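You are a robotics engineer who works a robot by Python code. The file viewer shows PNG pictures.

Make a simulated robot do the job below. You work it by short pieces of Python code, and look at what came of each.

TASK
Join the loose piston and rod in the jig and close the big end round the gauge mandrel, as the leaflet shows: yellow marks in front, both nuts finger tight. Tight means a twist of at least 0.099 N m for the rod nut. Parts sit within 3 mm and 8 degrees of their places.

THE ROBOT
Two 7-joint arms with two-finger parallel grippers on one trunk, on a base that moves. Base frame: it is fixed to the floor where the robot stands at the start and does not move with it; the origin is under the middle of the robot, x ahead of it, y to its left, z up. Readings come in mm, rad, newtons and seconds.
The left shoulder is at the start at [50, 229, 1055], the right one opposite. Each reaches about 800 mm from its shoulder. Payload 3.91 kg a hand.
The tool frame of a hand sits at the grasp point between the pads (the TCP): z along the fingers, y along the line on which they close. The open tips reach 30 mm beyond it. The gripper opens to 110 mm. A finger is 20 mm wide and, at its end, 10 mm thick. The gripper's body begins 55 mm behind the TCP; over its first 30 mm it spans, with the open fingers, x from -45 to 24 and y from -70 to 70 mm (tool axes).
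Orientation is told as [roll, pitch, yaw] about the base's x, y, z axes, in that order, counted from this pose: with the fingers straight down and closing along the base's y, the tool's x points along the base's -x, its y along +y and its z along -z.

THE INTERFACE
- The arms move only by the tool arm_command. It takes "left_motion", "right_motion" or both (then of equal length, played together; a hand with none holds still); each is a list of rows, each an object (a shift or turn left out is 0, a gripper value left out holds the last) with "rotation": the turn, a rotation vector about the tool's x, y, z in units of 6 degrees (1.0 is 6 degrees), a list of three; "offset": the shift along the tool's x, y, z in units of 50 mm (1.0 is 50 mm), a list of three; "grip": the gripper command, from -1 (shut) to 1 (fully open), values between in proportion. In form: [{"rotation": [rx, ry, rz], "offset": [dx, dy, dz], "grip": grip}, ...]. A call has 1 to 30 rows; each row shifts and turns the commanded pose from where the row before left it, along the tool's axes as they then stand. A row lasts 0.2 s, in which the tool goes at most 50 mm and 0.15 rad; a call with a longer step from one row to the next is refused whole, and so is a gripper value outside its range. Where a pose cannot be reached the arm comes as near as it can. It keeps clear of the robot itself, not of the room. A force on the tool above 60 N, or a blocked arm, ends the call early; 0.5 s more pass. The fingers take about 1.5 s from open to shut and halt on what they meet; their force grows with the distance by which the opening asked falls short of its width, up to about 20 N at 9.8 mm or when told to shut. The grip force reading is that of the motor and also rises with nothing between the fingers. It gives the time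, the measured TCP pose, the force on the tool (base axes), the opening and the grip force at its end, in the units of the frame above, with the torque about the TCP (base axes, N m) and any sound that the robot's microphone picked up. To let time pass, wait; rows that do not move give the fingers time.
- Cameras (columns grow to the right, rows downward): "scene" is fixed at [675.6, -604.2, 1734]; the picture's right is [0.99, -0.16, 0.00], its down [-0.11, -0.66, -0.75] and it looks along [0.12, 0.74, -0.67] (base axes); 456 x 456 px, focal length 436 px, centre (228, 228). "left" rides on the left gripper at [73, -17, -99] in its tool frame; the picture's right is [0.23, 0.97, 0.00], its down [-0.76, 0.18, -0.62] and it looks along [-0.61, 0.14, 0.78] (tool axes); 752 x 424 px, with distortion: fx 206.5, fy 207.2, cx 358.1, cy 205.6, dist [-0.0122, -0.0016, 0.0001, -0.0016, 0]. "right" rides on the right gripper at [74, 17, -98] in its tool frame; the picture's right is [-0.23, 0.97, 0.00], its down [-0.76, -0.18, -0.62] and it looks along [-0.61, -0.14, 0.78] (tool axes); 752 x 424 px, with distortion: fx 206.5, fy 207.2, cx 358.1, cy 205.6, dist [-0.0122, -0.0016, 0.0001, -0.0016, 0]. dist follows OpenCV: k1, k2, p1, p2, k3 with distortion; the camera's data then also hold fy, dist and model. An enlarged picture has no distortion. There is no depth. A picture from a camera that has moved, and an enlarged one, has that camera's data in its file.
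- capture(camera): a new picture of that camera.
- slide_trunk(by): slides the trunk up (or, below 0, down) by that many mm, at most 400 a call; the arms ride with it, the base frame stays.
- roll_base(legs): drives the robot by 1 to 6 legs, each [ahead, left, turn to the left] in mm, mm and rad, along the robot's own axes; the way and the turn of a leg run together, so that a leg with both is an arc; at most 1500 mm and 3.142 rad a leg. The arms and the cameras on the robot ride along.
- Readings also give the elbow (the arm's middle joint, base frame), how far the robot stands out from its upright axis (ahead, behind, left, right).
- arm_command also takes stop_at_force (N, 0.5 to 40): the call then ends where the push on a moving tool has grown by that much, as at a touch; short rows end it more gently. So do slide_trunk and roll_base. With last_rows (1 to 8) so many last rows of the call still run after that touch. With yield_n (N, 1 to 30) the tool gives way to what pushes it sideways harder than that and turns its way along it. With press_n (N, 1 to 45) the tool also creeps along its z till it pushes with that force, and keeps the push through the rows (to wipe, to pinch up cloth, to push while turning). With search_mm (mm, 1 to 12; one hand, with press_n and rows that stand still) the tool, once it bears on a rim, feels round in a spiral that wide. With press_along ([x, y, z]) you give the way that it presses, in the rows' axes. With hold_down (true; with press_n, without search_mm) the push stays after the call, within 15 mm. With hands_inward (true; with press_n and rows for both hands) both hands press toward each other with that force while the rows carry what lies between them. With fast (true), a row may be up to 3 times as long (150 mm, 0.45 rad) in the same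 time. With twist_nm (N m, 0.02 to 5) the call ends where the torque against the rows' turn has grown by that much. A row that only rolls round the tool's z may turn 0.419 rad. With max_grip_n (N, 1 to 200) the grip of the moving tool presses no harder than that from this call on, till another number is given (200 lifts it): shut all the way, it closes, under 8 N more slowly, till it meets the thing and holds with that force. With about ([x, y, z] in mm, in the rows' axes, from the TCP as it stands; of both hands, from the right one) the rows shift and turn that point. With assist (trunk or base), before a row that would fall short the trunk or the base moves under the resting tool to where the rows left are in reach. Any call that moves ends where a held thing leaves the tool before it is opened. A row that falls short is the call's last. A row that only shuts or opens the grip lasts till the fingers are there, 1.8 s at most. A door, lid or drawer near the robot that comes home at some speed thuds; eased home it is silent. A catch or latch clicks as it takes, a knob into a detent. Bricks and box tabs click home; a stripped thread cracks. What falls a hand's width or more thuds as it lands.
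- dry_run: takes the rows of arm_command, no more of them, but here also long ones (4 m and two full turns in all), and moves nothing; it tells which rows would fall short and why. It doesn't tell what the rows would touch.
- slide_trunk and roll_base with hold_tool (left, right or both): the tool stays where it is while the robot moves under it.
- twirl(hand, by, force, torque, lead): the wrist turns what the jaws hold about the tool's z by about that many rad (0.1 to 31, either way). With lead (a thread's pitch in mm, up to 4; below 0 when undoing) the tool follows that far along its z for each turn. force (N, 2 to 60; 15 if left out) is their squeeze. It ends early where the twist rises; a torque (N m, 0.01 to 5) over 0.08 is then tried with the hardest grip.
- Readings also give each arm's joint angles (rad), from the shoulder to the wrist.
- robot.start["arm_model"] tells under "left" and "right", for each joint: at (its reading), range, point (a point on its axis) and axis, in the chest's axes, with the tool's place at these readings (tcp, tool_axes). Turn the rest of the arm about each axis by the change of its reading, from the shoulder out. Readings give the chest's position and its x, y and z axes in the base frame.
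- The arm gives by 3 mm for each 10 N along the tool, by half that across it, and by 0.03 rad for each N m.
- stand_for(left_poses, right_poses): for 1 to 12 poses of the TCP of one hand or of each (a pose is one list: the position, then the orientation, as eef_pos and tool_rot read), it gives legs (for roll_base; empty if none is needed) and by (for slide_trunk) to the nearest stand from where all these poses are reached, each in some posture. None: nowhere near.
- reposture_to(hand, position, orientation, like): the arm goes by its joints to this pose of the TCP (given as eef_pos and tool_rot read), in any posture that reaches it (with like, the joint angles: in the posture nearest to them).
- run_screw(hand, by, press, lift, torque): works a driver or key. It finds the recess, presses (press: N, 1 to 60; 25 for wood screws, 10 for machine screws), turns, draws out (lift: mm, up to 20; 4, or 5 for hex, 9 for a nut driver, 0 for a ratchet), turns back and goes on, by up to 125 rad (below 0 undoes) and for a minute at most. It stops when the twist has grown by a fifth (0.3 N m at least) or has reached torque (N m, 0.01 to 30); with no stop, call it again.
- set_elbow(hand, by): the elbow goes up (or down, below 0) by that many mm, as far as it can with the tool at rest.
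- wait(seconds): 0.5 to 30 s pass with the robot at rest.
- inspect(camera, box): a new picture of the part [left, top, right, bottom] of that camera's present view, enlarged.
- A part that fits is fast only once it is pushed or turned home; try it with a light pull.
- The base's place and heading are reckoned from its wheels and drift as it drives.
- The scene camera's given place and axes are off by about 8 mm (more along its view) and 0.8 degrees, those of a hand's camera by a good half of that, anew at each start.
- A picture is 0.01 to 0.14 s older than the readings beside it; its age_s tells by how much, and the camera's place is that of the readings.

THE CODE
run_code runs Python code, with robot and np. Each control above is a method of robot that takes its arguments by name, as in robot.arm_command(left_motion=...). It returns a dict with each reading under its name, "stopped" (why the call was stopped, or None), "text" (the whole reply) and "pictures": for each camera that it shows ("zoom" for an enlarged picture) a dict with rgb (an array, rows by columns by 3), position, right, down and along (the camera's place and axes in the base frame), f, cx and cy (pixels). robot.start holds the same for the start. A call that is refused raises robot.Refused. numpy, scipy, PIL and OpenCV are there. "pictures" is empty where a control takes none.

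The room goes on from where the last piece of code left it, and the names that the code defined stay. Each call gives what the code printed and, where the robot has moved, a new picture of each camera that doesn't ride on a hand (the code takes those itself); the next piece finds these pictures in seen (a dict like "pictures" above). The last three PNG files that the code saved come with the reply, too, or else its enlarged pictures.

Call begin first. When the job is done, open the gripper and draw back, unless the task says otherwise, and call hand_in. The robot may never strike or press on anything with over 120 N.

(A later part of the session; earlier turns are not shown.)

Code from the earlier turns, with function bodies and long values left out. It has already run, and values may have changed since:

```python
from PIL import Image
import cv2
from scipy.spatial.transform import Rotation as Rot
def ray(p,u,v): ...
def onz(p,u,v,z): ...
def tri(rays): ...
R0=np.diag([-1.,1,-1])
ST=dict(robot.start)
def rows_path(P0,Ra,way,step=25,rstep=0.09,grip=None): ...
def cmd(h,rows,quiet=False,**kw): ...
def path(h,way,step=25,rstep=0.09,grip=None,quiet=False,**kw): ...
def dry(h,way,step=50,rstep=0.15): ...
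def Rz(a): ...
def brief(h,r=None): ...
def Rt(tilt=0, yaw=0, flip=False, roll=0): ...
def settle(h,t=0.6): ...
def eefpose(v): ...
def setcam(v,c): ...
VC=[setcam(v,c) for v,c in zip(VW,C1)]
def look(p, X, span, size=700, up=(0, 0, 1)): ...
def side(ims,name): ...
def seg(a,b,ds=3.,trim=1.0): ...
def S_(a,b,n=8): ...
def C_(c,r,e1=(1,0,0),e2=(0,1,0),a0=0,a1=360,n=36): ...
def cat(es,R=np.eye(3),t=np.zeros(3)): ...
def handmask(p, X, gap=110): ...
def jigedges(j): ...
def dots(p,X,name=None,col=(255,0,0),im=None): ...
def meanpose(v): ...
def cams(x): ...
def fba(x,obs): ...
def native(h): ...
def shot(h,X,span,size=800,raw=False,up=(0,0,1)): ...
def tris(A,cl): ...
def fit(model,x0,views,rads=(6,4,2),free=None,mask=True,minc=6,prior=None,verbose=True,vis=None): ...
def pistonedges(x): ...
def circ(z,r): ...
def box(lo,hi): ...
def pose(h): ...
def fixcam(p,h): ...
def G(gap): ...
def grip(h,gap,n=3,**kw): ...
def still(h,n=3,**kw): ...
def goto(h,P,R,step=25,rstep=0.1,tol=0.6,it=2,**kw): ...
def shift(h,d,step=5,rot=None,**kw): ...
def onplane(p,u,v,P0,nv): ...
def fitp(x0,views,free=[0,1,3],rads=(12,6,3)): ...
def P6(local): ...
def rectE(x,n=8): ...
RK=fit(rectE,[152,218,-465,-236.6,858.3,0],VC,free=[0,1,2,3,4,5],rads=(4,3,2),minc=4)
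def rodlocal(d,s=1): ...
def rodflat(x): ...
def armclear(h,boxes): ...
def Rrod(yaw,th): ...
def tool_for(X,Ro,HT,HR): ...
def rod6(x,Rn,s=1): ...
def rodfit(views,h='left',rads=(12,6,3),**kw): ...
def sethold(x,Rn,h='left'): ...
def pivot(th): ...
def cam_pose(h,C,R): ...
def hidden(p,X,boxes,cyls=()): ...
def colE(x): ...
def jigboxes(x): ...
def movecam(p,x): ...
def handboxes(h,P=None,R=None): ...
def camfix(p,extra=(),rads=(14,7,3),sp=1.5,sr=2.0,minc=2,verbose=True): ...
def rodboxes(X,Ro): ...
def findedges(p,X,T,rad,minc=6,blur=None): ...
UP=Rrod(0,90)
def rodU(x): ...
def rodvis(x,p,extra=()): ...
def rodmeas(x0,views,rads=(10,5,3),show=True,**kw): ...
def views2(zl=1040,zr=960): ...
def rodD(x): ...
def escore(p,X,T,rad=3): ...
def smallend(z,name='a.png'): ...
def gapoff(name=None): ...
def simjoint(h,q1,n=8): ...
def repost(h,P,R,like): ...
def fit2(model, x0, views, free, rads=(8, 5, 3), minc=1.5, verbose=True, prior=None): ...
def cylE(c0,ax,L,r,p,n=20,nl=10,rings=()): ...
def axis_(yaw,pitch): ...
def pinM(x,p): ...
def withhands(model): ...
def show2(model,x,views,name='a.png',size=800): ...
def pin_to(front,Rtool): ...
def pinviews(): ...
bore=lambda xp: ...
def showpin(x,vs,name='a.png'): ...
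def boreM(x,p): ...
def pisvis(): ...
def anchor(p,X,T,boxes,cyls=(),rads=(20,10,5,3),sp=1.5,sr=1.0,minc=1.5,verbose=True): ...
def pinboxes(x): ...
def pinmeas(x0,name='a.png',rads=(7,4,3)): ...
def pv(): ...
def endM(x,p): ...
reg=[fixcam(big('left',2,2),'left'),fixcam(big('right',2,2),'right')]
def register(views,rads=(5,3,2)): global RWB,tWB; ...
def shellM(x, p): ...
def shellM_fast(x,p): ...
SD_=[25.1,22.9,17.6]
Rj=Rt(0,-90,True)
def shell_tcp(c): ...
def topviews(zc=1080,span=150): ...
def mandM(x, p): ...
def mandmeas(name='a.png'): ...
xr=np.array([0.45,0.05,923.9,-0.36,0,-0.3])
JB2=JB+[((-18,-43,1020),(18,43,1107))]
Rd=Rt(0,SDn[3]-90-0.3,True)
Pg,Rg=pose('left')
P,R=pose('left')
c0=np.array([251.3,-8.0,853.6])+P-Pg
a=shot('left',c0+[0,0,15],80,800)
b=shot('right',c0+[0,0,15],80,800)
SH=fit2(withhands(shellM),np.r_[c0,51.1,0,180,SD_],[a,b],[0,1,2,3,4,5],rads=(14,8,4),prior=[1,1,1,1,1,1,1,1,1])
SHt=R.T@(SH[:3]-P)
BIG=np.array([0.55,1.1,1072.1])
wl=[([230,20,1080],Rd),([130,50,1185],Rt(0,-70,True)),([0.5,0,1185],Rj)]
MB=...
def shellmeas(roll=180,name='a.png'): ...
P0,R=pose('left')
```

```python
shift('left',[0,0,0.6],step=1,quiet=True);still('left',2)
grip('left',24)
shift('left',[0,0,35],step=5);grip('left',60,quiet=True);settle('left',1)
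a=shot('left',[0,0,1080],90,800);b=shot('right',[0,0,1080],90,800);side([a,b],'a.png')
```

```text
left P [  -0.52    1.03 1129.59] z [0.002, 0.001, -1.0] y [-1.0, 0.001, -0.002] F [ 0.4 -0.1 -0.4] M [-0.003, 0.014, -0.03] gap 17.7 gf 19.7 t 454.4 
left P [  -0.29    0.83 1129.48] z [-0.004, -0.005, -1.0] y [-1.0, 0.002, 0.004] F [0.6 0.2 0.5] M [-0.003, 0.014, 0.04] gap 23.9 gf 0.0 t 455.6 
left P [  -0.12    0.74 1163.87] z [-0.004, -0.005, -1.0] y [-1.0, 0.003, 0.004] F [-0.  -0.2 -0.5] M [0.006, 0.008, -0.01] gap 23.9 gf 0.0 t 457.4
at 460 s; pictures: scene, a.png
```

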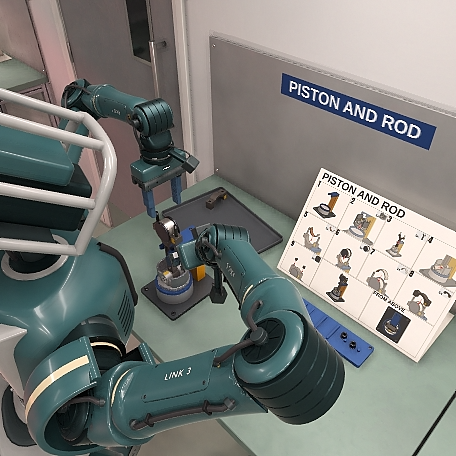

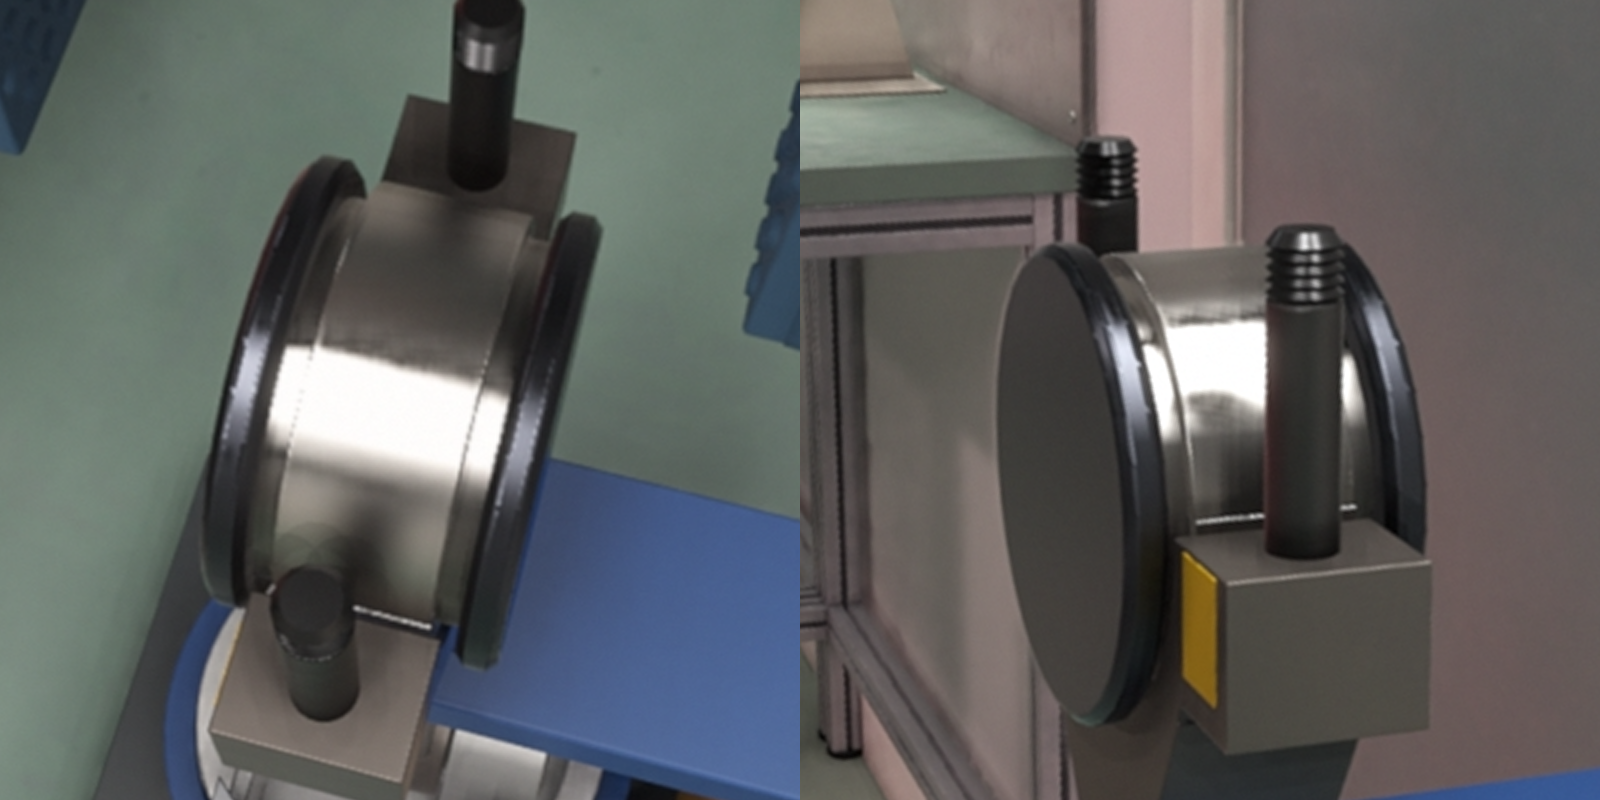

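```python
a2=camfix(shot('left',[10,0,1065],170,1100),rodboxes(xr[:3],UP)+MB);b2=camfix(shot('right',[10,0,1065],170,1100),rodboxes(xr[:3],UP)+MB)
a=movecam(a,a2['dx']);b=movecam(b,b2['dx'])
print('tipR',tri([ray(a,312,596),ray(b,504,230)]),'baseR',tri([ray(a,324,694),ray(b,503,548)]),'tipL',tri([ray(a,490,2),ray(b,307,139)]))
Rc_=Rt(0,-82,True)
wl=[([60,60,1190],Rj),([280,190,1100],Rc_),([344,206.6,960],Rc_)]
r=dry('left',wl+[([344,206.6,888],Rc_)])
```

```text
camfix left [1.48, -0.57, -0.78, -0.58, 3.35, 0.87] at jig [0.53, -0.74, -0.76] n 94 med mm 0.08
camfix right [0.52, -0.75, 0.85, -0.22, -0.1, 0.41] at jig [0.43, -0.75, 0.8] n 63 med mm 0.08
tipR (array([   0.85,  -32.14, 1105.59]), [0.2, 0.2]) baseR (array([   0.78,  -33.6 , 1073.  ]), [0.44, 0.44]) tipL (array([   0.83,   35.83, 1105.17]), [0.12, 0.12])
every row is in reach
at 460 s; pictures: scene, 730_zoom.png, 731_zoom.png
```

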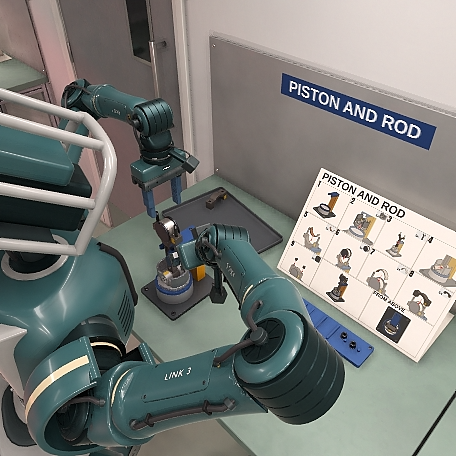

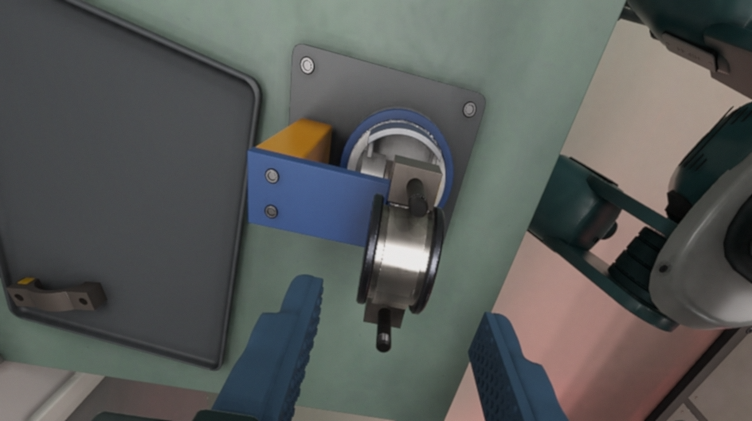

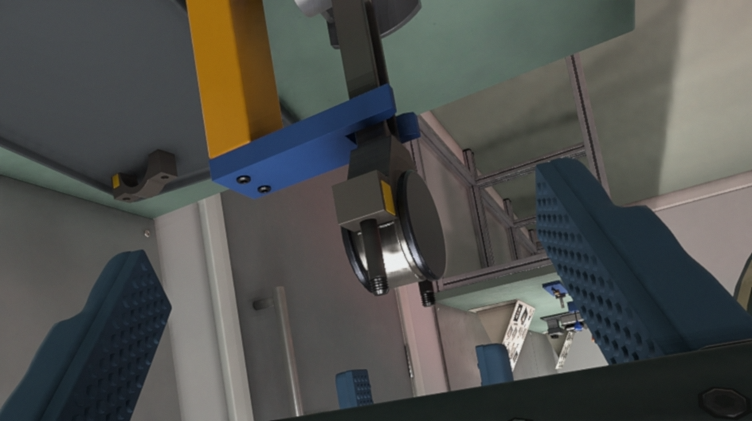

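```python
w1,w2=onz(reg[0],345,170,850.3),onz(reg[0],728,60,850.3);print(w1,w2,'tray rim',onz(reg[0],445,180,862),onz(reg[0],712,140,862))
def capM(x,p):
    # centre on parting plane, rotation (yaw, pitch, roll); local x = toward the back face, y = left
    R=Rz(np.radians(x[3]))@Rot.from_euler('y',-x[4],degrees=True).as_matrix()@Rot.from_euler('x',x[5],degrees=True).as_matrix()
    t,W,h,rb,Rc,rh,yh=x[6:13];t=t/2;es=[];yc=np.sqrt(max(Rc*Rc-h*h,1));ac=np.degrees(np.arcsin(min(h/Rc,1)))
    for s in (1,-1):
        es+=[C_((s*t,0,0),rb,(0,1,0),(0,0,1),5,175,16),C_((s*t,0,0),Rc,(0,1,0),(0,0,1),ac+3,177-ac,10)]
        for y in (1,-1):
            es+=[S_((s*t,y*W,0),(s*t,y*W,h),6),S_((s*t,y*W,h),(s*t,y*yc,h),6),S_((s*t,y*W,0),(s*t,y*rb,0),5)]
        es+=[S_((-t,s*W,h),(t,s*W,h),6),S_((-t,s*W,0),(t,s*W,0),6),C_((0,s*yh,h),rh,n=14)]
    X,T=cat(es);o=R.T@(p['position']-x[:3]);d=o-X;d/=np.linalg.norm(d,axis=1,keepdims=True)
    Q=X[:,None]+d[:,None]*np.linspace(0.7,90,100)[None,:,None];rr=np.hypot(Q[...,1],Q[...,2])
    ins=(abs(Q[...,0])<t-.15)&(rr>rb+.15)&(Q[...,2]>.15)&(((abs(Q[...,1])<W-.15)&(Q[...,2]<h-.15))|(rr<Rc-.15))
    return X@R.T+x[:3],T@R.T,~ins.any(1)
if w1[0]>445:
    path('left',wl,step=20,grip=G(98));settle('left',1);armclear('left',JB2)
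    a=shot('left',[344,206.6,868],130,1000);b=shot('right',[344,206.6,868],130,800)
    CV=[look(VC[i],[344,206.6,868],130,600) for i in (1,17,8)]
    C0=fit2(capM,[344.2,206.6,853.7,98.1,0,0,22,42.1,25.5,25.5,33,4.2,34],[a],[0,1,3,6,7,8,9,10,11,12],rads=(14,8,4));show2(capM,C0,[a],'a.png',1000)
```

```text
[455.42 338.03 850.3 ] [ 448.36 -135.86  850.3 ] tray rim [405.11 241.04 862.  ] [354.07 -70.46 862.  ]
left P [345.04 207.45 962.99] z [0.003, 0.004, -1.0] y [-0.99, -0.138, -0.004] F [0.3 0.8 0.3] M [0.005, -0.028, 0.05] gap 97.9 gf 0.1 t 465.5 
left clear(upper,fore,wrist) [125, 194, 273] elbow [  51.68  274.24 1173.  ] wrist [ 343.81  206.16 1153.44] q [1.609, 0.867, -1.714, 0.871, -1.484, 1.496, -1.138]
fit [342.62, 206.76, 853.7, 98.37, 0.0, 0.0, 22.1, 42.16, 25.69, 25.57, 32.74, 4.34, 34.2] n 106 med 0.34
at 467 s; pictures: scene, a.png
```

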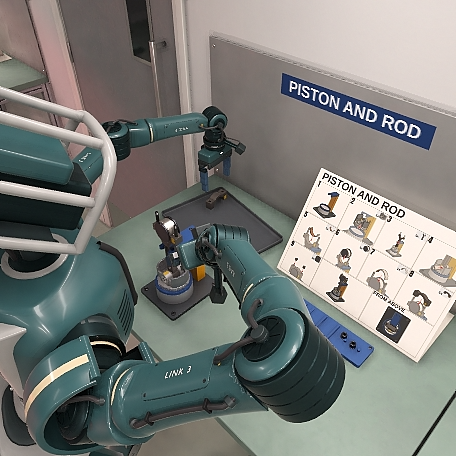

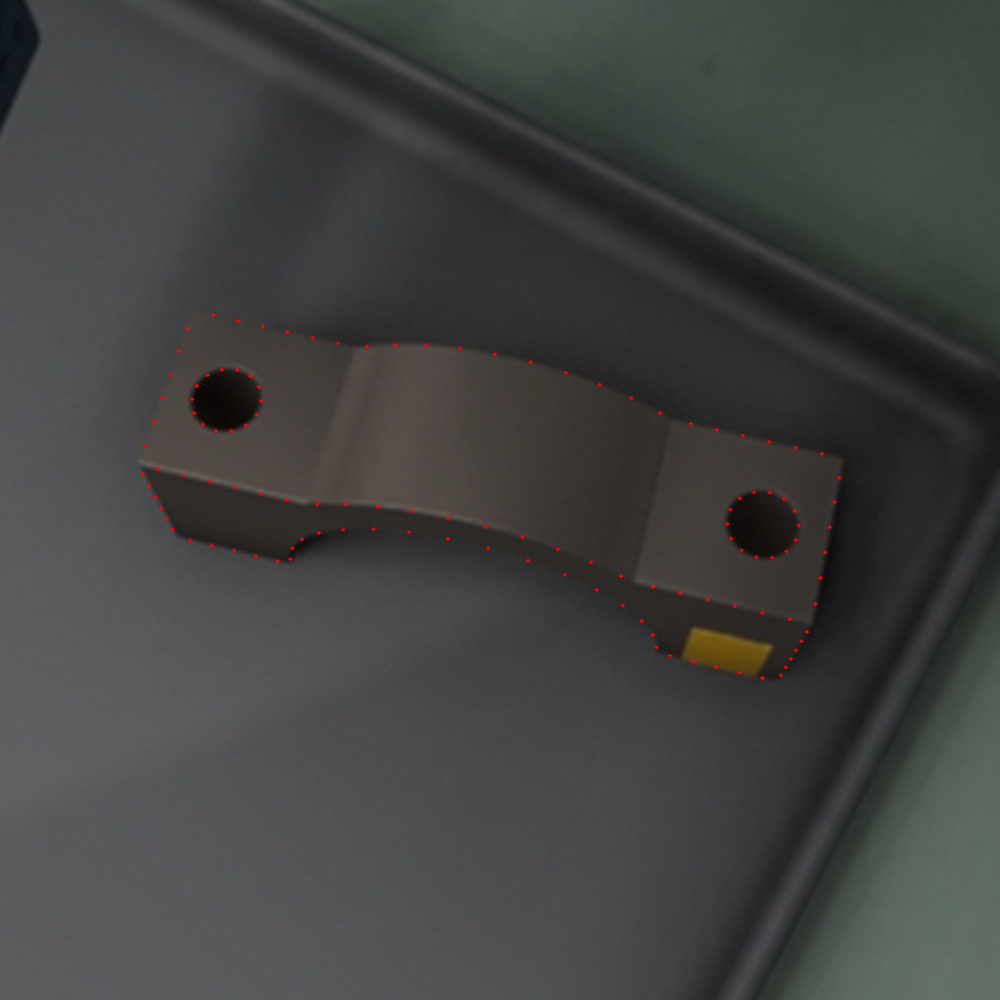

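```python
CD=[22.05,42.1,25.6,25.5,32.7,4.3,34.05]
Rc_=Rt(0,C0[3]-180,True)
grip('left',94,quiet=True)
goto('left',[C0[0]+0.3,C0[1],915],Rc_,step=10,it=1)
a=shot('left',[344,206.6,868],130,1000)
C1_=fit2(withhands(capM),np.r_[C0[:6],CD],[a],[0,1,2,3],rads=(12,7,4))
P,R=pose('left')
r=shift('left',[C1_[0]-P[0],C1_[1]-P[1],896.5-P[2]],step=1.5,stop_at_force=3);still('left',2)
a=shot('left',[344,206.6,868],150,800);b=shot('right',[344,206.6,868],150,800);side([a,b],'a.png')
```

```text
left P [342.74 206.51 915.04] z [0.003, -0.001, -1.0] y [-0.989, -0.147, -0.003] F [ 0.7 -0.1 -0.2] M [-0.003, 0.014, 0.0] gap 93.4 gf 0.2 t 470.6 
fit [341.82, 207.5, 855.08, 98.38, 0.0, 0.0, 22.05, 42.1, 25.6, 25.5, 32.7, 4.3, 34.05] n 116 med 0.43
left P [342.05 207.51 896.49] z [0.004, -0.003, -1.0] y [-0.989, -0.147, -0.003] F [ 0.4 -0.4  0.6] M [0.0, 0.0, -0.03] gap 93.3 gf 0.1 t 473.5 
left P [342.12 207.46 896.44] z [0.005, -0.001, -1.0] y [-0.989, -0.147, -0.005] F [-0.3  0.7  1. ] M [0.049, -0.034, 0.03] gap 93.3 gf 0.0 t 474.0
at 474 s; pictures: scene, a.png
```

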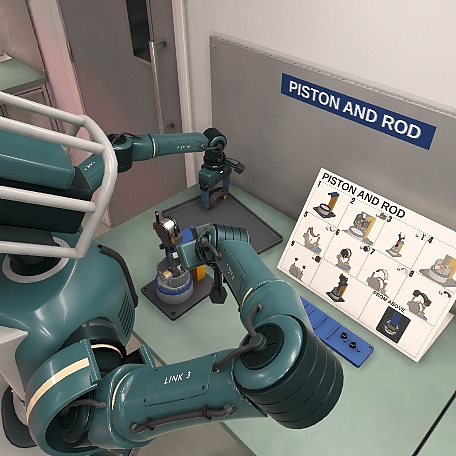

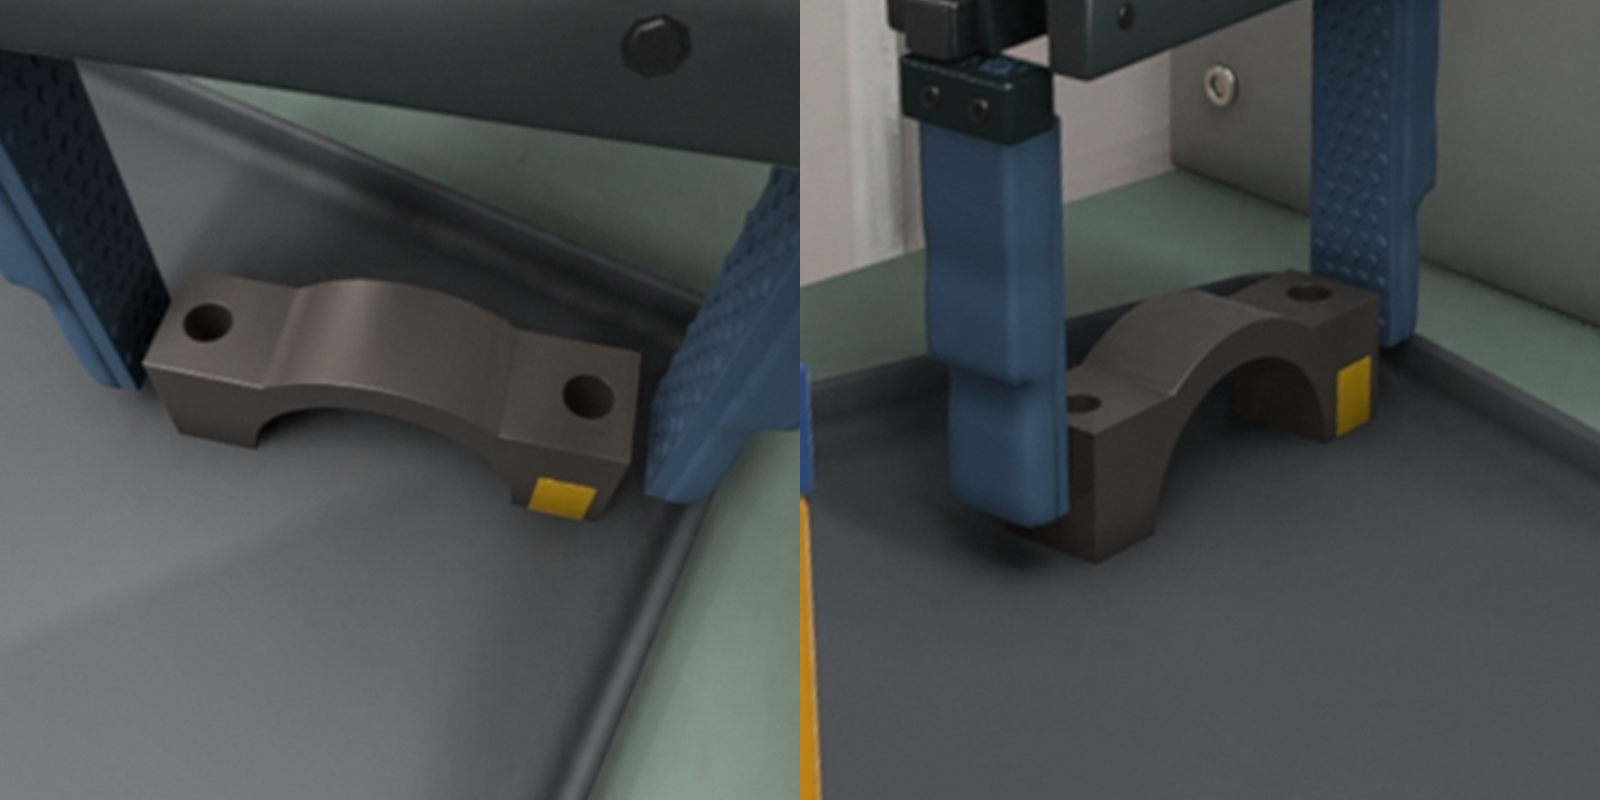

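```python
grip('left',None);Pg,Rg=pose('left')
shift('left',[0,0,35],step=5);settle('left',1);brief('left')
P,R=pose('left');c0=np.r_[Pg[:2],854.6]+P-Pg
a=shot('left',c0+[0,0,14],130,1000)
x=fit2(withhands(capM),np.r_[c0,98.4,0,0,CD],[a],[0,1,2,3,4,5],rads=(12,7,4));show2(withhands(capM),x,[a],'a.png',800)
def capR(x): return Rz(np.radians(x[3]))@Rot.from_euler('y',-x[4],degrees=True).as_matrix()@Rot.from_euler('x',x[5],degrees=True).as_matrix()
CT,CR=R.T@(x[:3]-P),R.T@capR(x);print(CT,Rot.from_matrix(CR@R0).as_rotvec(degrees=True))
Rk=Rt(0,0)
wl=[([300,190,1050],Rc_),([150,120,1190],Rt(0,-135,True)),([0.8,1.8,1185],Rk)]
dry('left',wl+[([0.8,1.8,1113],Rk)])
```

```text
left P [342.23 207.51 896.58] z [0.007, -0.001, -1.0] y [-0.989, -0.147, -0.007] F [0.3 0.2 0.1] M [0.021, -0.075, 0.0] gap 83.4 gf 19.5 t 475.4 
left P [341.89 207.12 931.19] z [0.007, -0.001, -1.0] y [-0.989, -0.147, -0.007] F [-0.1 -0.9 -2.6] M [-0.014, -0.003, -0.01] gap 83.4 gf 19.5 t 477.3 
left P [341.76 207.78 931.2 ] z [0.007, -0.001, -1.0] y [-0.989, -0.148, -0.007] F [ 0.5  0.5 -2.3] M [0.008, -0.006, -0.01] gap 83.4 gf 20.2 t 478.3 
fit [341.99, 207.49, 889.39, 98.28, 0.32, -0.17, 22.05, 42.1, 25.6, 25.5, 32.7, 4.3, 34.05] n 97 med 0.43
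[ 0.25  0.12 41.82] [-0.24 -0.41  0.23]
every row is in reach
at 478 s; pictures: scene, a.png
```

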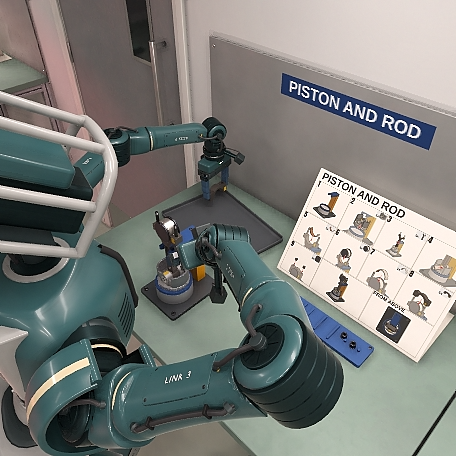

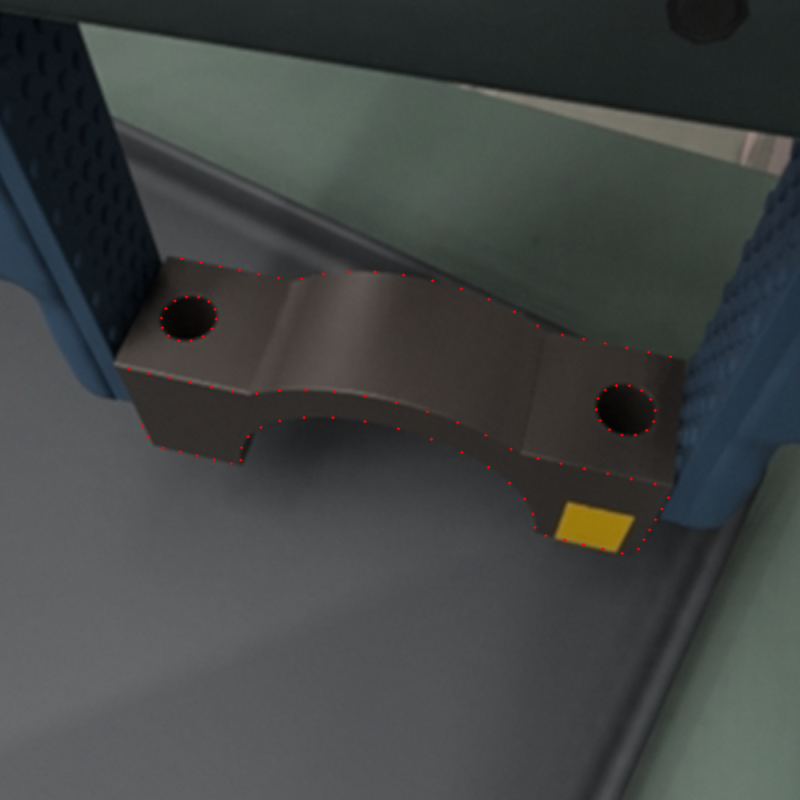

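```python
Rk=Rot.from_euler('x',-0.4,degrees=True).as_matrix()@CR.T
path('left',wl,step=20);goto('left',np.array([0.8,1.85,1111])-Rk@CT,Rk,step=8,it=1,stop_at_force=3);armclear('left',JB2)
def boltM(x,p):
    # two bolts: tips (u,v) right, (u,v) left, z of tips, radius
    out=[cylE([x[2*i],x[2*i+1]-0.007*32,x[4]-32],[0,0.007,1],24,x[5],p,n=4,nl=12) for i in (0,1)]
    X=np.vstack([o[0][:24] for o in out]);T=np.vstack([o[1][:24] for o in out]);return X,T,np.ones(48,bool)
def capmeas(name='a.png'):
    P,R=pose('left');c=P+R@CT;Rc2=R@CR
    cb=[((-11,-42,0),(11,-25,25.6),c,Rc2),((-11,25,0),(11,42,25.6),c,Rc2),((-11,-26,22),(11,26,32),c,Rc2)]
    vs=[camfix(shot(h,[5,0,1085],180,1100),rodboxes(xr[:3],UP)+MB+cb,verbose=False) for h in ('left','right')]
    hb=handboxes('left')+handboxes('right')
    def bm(y,p):
        X,T,v=boltM(y,p);return X,T,v&~hidden(p,X,cb+MB+hb)
    y=fit2(bm,[0.85,-32.15,0.83,35.85,1105.4,3.9],vs,[0,1,2,3,5],rads=(8,5,3),prior=[1,1,1,1,1,.3])
    e=Rot.from_matrix(Rc2).as_euler('ZYX',degrees=True)
    m=withhands(capM)
    def mm(z,p):
        X,T,v=m(z,p);return X,T,v&~hidden(p,X,MB)
    s=fit2(mm,np.r_[c+vs[0]['dx'][:3],e[0],-e[1],e[2],CD],vs,[0,1,2,3,4,5],rads=(8,5,3),prior=[1]*13)
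    Rs=capR(s);hR=s[:3]+Rs@[0,-34.05,0];hL=s[:3]+Rs@[0,34.05,0]
    print('hole-bolt R',hR-np.r_[y[0:2],y[4]],'L',hL-np.r_[y[2:4],y[4]])
    side([cv2.resize(dots(p,mm(s,p)[0][mm(s,p)[2]],im=dots(p,bm(y,p)[0][bm(y,p)[2]],None,(0,255,0))),(850,850),interpolation=cv2.INTER_AREA) for p in vs],name)
    return s,y
s,y=capmeas()
```

```text
left P [   1.51    3.41 1185.86] z [-0.004, -0.003, -1.0] y [0.002, 1.0, -0.003] F [-0.8 -0.6 -2.3] M [0.005, -0.028, 0.0] gap 83.4 gf 19.7 t 484.3 
left P [   1.76    1.75 1153.94] z [-0.007, -0.008, -1.0] y [-0.004, 1.0, -0.008] F [ 0.1  0.3 -1.9] M [0.0, 0.0, 0.02] gap 83.4 gf 20.4 t 487.7 
left clear(upper,fore,wrist) [154, 176, 97] elbow [   5.39  298.08 1283.23] wrist [   2.46    3.76 1344.22] q [2.217, 0.909, -1.576, 2.196, -0.942, 1.73, -1.501]
fit [0.48, -32.6, 0.59, 35.62, 1105.4, 3.68] n 69 med 0.27
fit [1.89, 1.08, 1110.52, 0.2, -0.02, -0.21, 22.05, 42.1, 25.6, 25.5, 32.7, 4.3, 34.05] n 112 med 0.56
hole-bolt R [ 1.53 -0.37  5.24] L [ 1.18 -0.5   4.99]
at 488 s; pictures: scene, a.png
```

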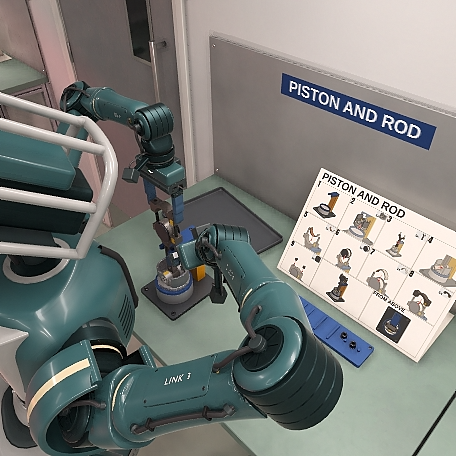

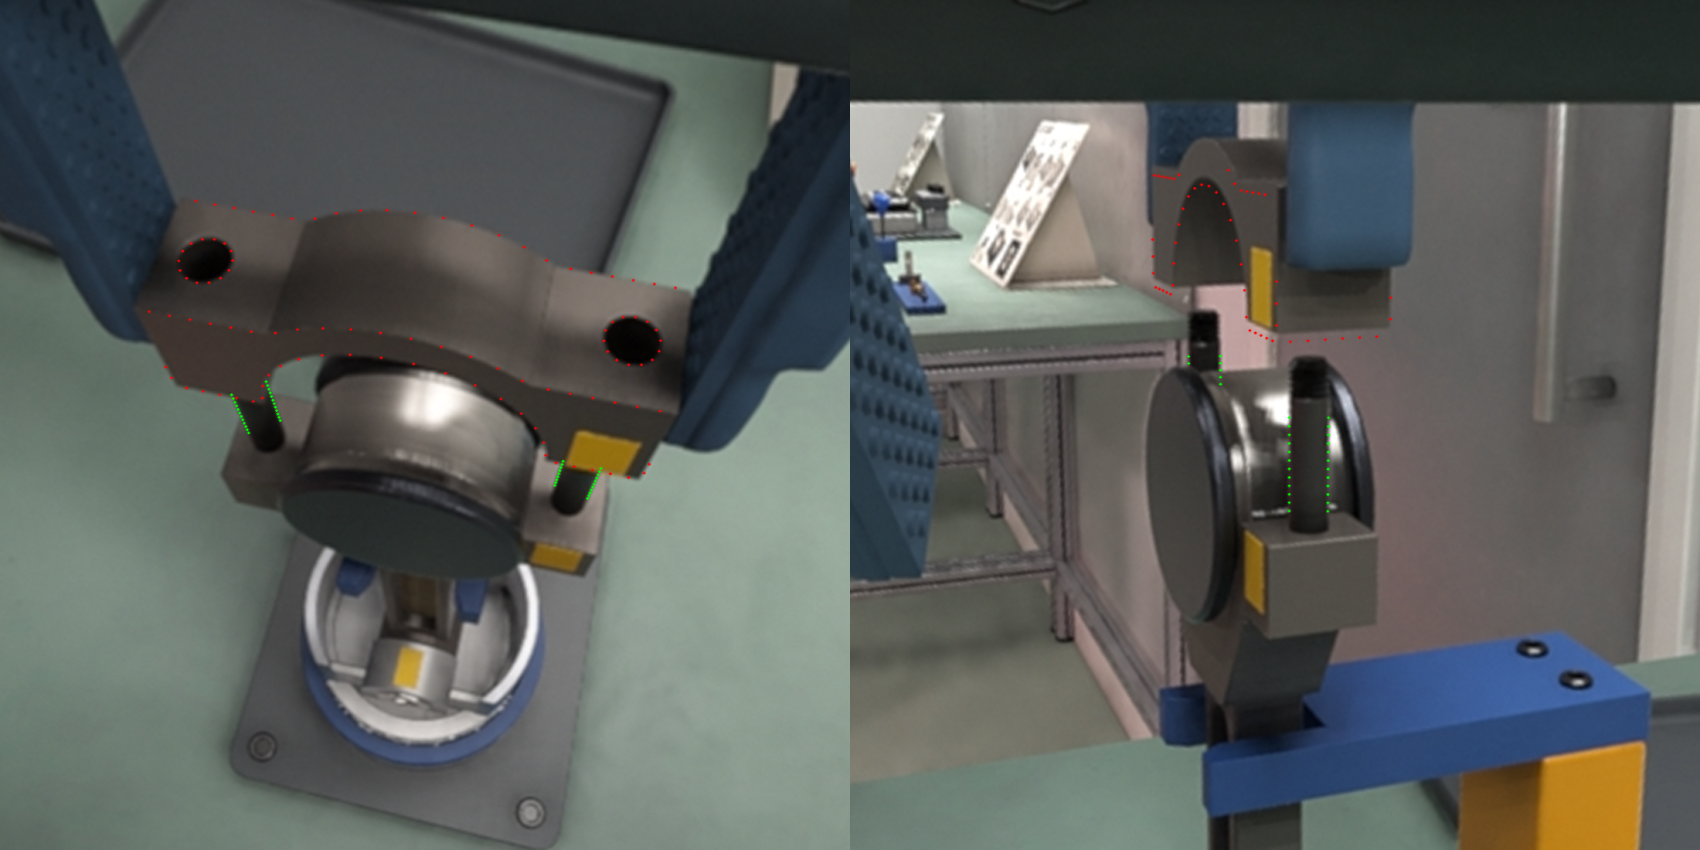

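```python
shift('left',[-1.4,0.4,-4.5],step=1,stop_at_force=3);still('left',3,quiet=True)
s,y=capmeas()
```

```text
left P [   1.13    1.98 1150.65] z [-0.007, -0.008, -1.0] y [-0.006, 1.0, -0.008] F [ 0.7  0.3 -2.5] M [-0.014, -0.003, 0.0] gap 83.4 gf 19.9 t 489.1 
fit [0.46, -32.61, 0.48, 35.42, 1105.4, 3.66] n 57 med 0.45
fit [0.86, 1.08, 1106.39, 0.18, -0.31, -0.31, 22.05, 42.1, 25.6, 25.5, 32.7, 4.3, 34.05] n 111 med 0.61
hole-bolt R [ 0.51 -0.36  1.18] L [ 0.27 -0.29  0.81]
at 490 s; pictures: scene, a.png
```

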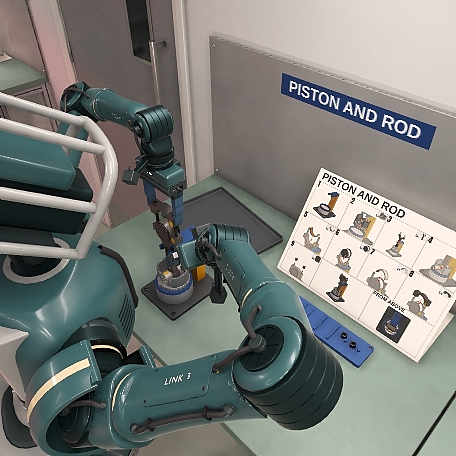

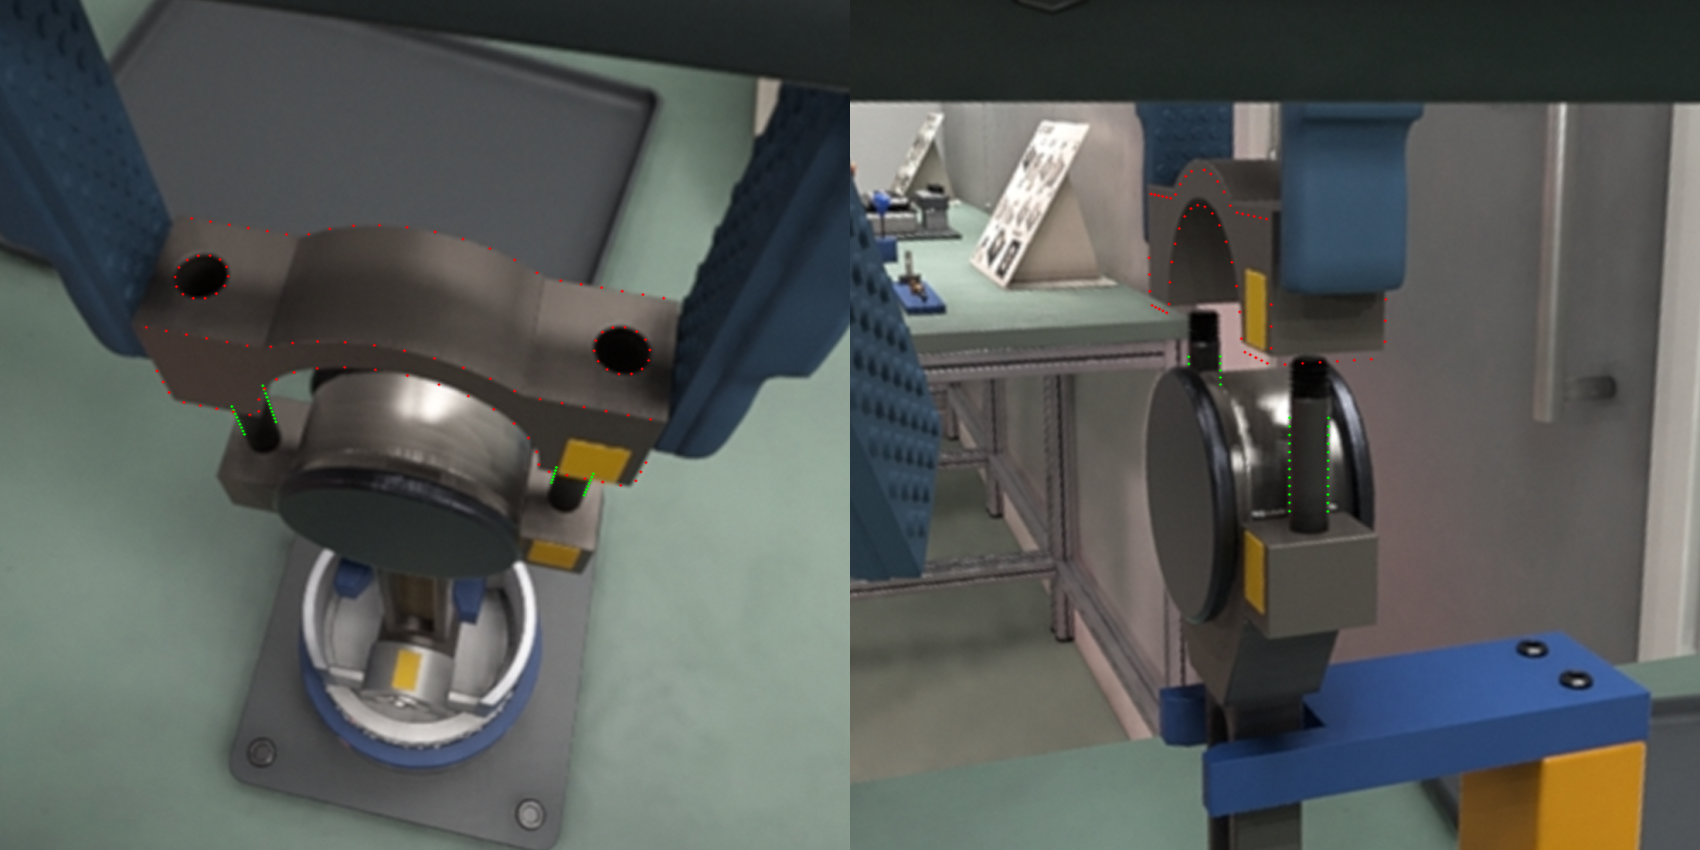

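```python
P0,R=pose('left')
cmd('left',rows_path(P0,R,[(P0+[-0.4,0.3,-2],R),(P0+[-0.4,0.25,-14],R)],step=0.6),stop_at_force=4);still('left',3);print(pose('left')[0]-P0)
a=shot('left',[0,0,1100],130,700);b=shot('right',[0,0,1100],130,700);side([a,b],'a.png')
```

```text
left P [  -0.22    2.83 1139.84] z [-0.002, -0.016, -1.0] y [-0.005, 1.0, -0.016] F [ 0.1 -0.3 -2. ] M [-0.022, 0.003, -0.01] gap 83.4 gf 19.9 t 494.2 STOP:stopped in row 20 (left hand): the force on the tool changed by as much as was asked; the commanded pose now lies on the row's line, as far along as the tool got
   | stopped in row 20 (left hand): the force on the tool changed by as much as was asked; the commanded pose now lies on the row's line, as far along as the tool got
left P [  -0.54    3.06 1139.79] z [-0.007, -0.013, -1.0] y [-0.003, 1.0, -0.012] F [ 0.6 -2.  -0.2] M [-0.103, -0.026, -0.04] gap 83.4 gf 19.7 t 494.9 
[ -1.7    1.04 -10.81]
at 495 s; pictures: scene, a.png
```

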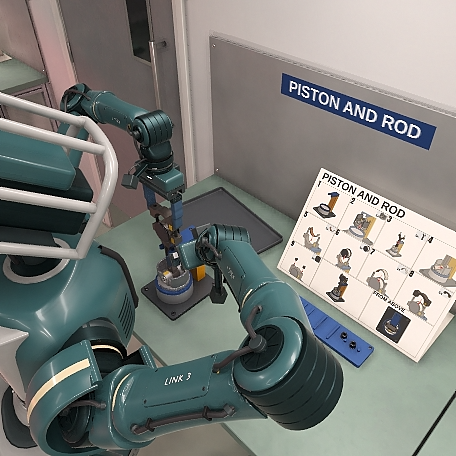

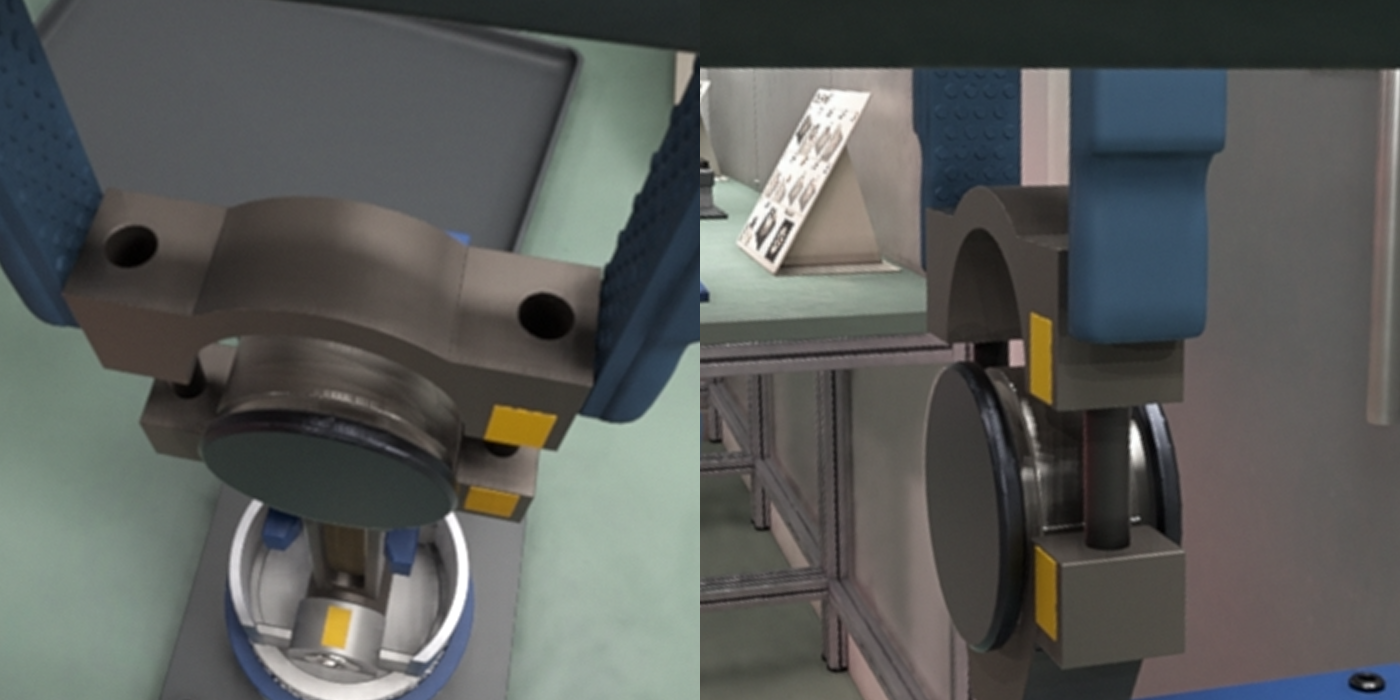

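```python
P0,R=pose('left')
cmd('left',rows_path(P0,R,[(P0+[0.6,-1.0,-1],R),(P0+[0.7,-1.2,-28],R)],step=1.0),stop_at_force=7);still('left',3);print(pose('left')[0]-P0)
a=shot('left',[0,0,1085],130,700);b=shot('right',[0,0,1085],130,700);side([a,b],'a.png')
```

```text
left P [  -0.04    1.35 1114.51] z [-0.005, -0.014, -1.0] y [-0.006, 1.0, -0.014] F [ 0.9  0.5 -0.6] M [-0.034, -0.049, 0.0] gap 83.4 gf 19.7 t 501.6 STOP:stopped in row 30 (left hand): the force on the tool changed by as much as was asked; the commanded pose now lies on the row's line, as far along as the tool got
   | stopped in row 30 (left hand): the force on the tool changed by as much as was asked; the commanded pose now lies on the row's line, as far along as the tool got
left P [   0.11    1.32 1114.79] z [-0.004, -0.014, -1.0] y [-0.006, 1.0, -0.014] F [0.5 0.  0.2] M [-0.043, -0.08, 0.01] gap 83.4 gf 19.6 t 502.3 
[  0.65  -1.73 -25.  ]
at 502 s; pictures: scene, a.png
```

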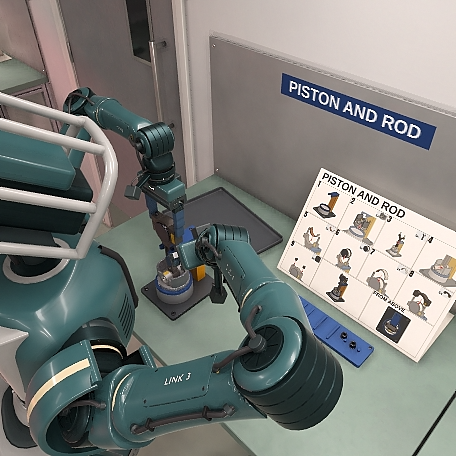

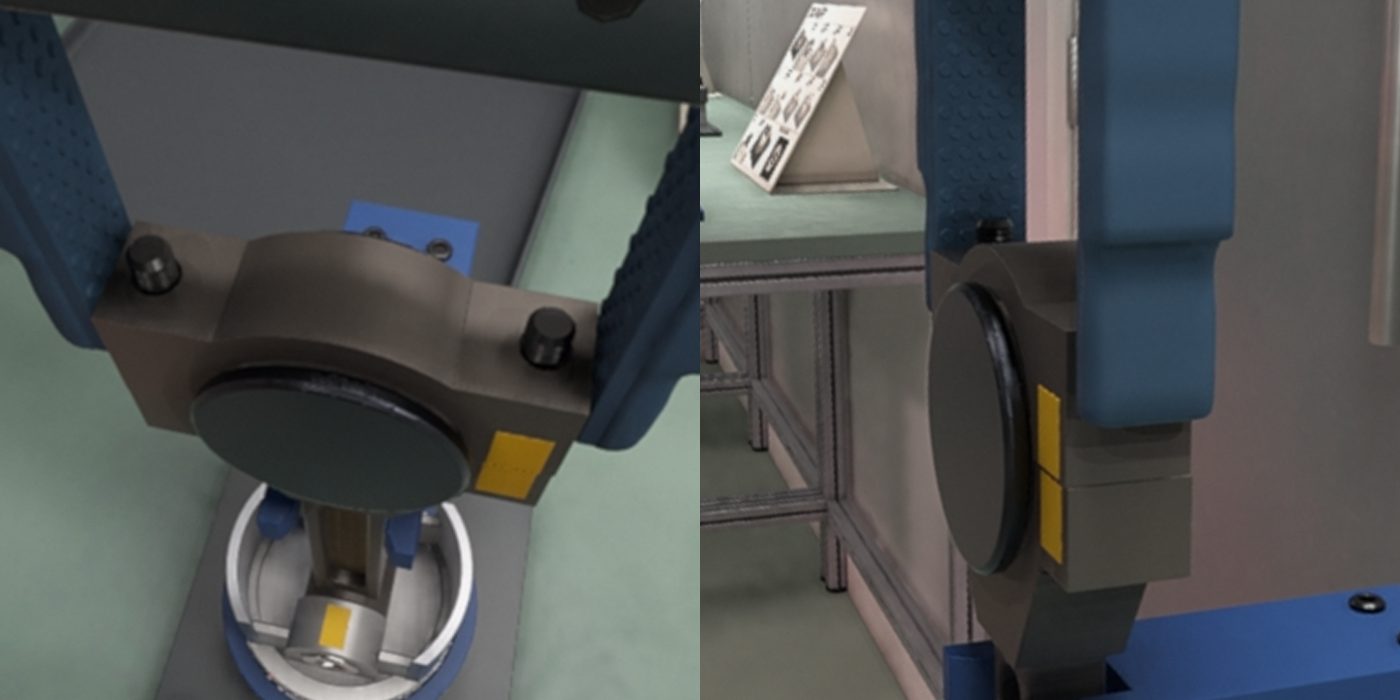

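```python
grip('left',90);grip('left',100,quiet=True)
shift('left',[0,0,70],step=10)
Rl=Rt(80,-75,True);Pl=cam_pose('left',[-60,240,1190],Rl);print(Pl)
wl=[([0,70,1190],Rt(0,-120,True)),([-10,130,1180],Rt(35,-85,True)),(Pl,Rl)]
r=dry('left',wl)
Rn0=Rt(0,0,True)
wr=[([20,-250,1130],Rt(-20,-95,True)),([130,-380,1060],Rt(0,-30,True)),([150,-412,1000],Rt(0,45,True)),([186,-412,950],Rt(0,90,True))]
r2=dry('right',wr)
```

```text
left P [  -0.39    1.46 1114.57] z [-0.004, -0.014, -1.0] y [-0.004, 1.0, -0.014] F [-0.1 -0.   0.2] M [0.006, 0.008, 0.0] gap 89.6 gf 0.0 t 503.5 
left P [  -0.63    1.94 1184.25] z [-0.004, -0.013, -1.0] y [-0.004, 1.0, -0.013] F [ 0.1  0.  -0.4] M [-0.003, -0.022, -0.01] gap 99.5 gf 0.0 t 506.5 
[ -56.76  152.74 1098.36]
every row is in reach
every row is in reach
at 506 s; pictures: scene
```

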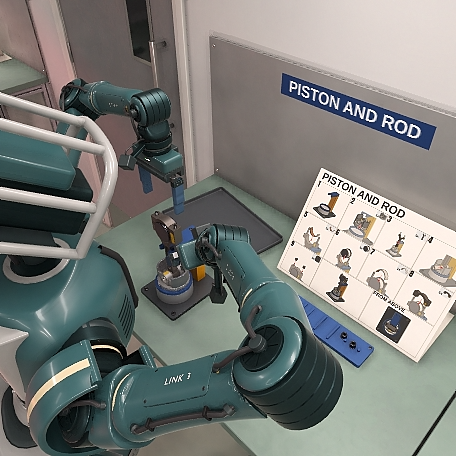

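```python
path('left',wl,step=20);path('right',wr,step=25,rstep=0.12,grip=G(40));settle('right',1);armclear('left',JB2);print(ST['right_joint angles'])
a=shot('right',[188,-415,866],80,1000)
a=anchor(fixcam(robot.inspect(camera='right',box=[250,20,560,260])['pictures']['zoom'],'right'),*rectE(RK,24),handboxes('right'),rads=(10,5,3))
n1=movecam(shot('right',[188,-415,866],80,1000),a['dx']);Image.fromarray(n1['rgb']).save('a.png')
b=shot('left',[0,0,1090],120,800);Image.fromarray(b['rgb']).save('b.png')
```

```text
left P [ -55.02  151.6  1099.26] z [0.255, -0.952, -0.172] y [-0.966, -0.259, 0.001] F [ 0.3  0.1 -0.8] M [-0.045, -0.03, -0.02] gap 99.5 gf 0.0 t 514.2 
right P [ 186.87 -412.46  948.67] z [-0.004, 0.002, -1.0] y [1.0, 0.005, -0.004] F [0.2 0.5 0.3] M [0.028, 0.005, -0.02] gap 40.2 gf 0.1 t 521.7 
left clear(upper,fore,wrist) [168, 256, 164] elbow [-400.66  375.76 1145.98] wrist [-103.4   333.56 1131.47] q [1.614, 2.557, -1.705, 2.463, -0.283, 1.103, -1.527]
[1.702, 0.365, -1.918, 1.04, -1.307, 1.381, -1.241]
anchor right [-0.14, -1.02, 0.87, -0.01, 0.04, -0.04] n 50 med mm 0.03
at 523 s; pictures: scene, a.png, b.png
```

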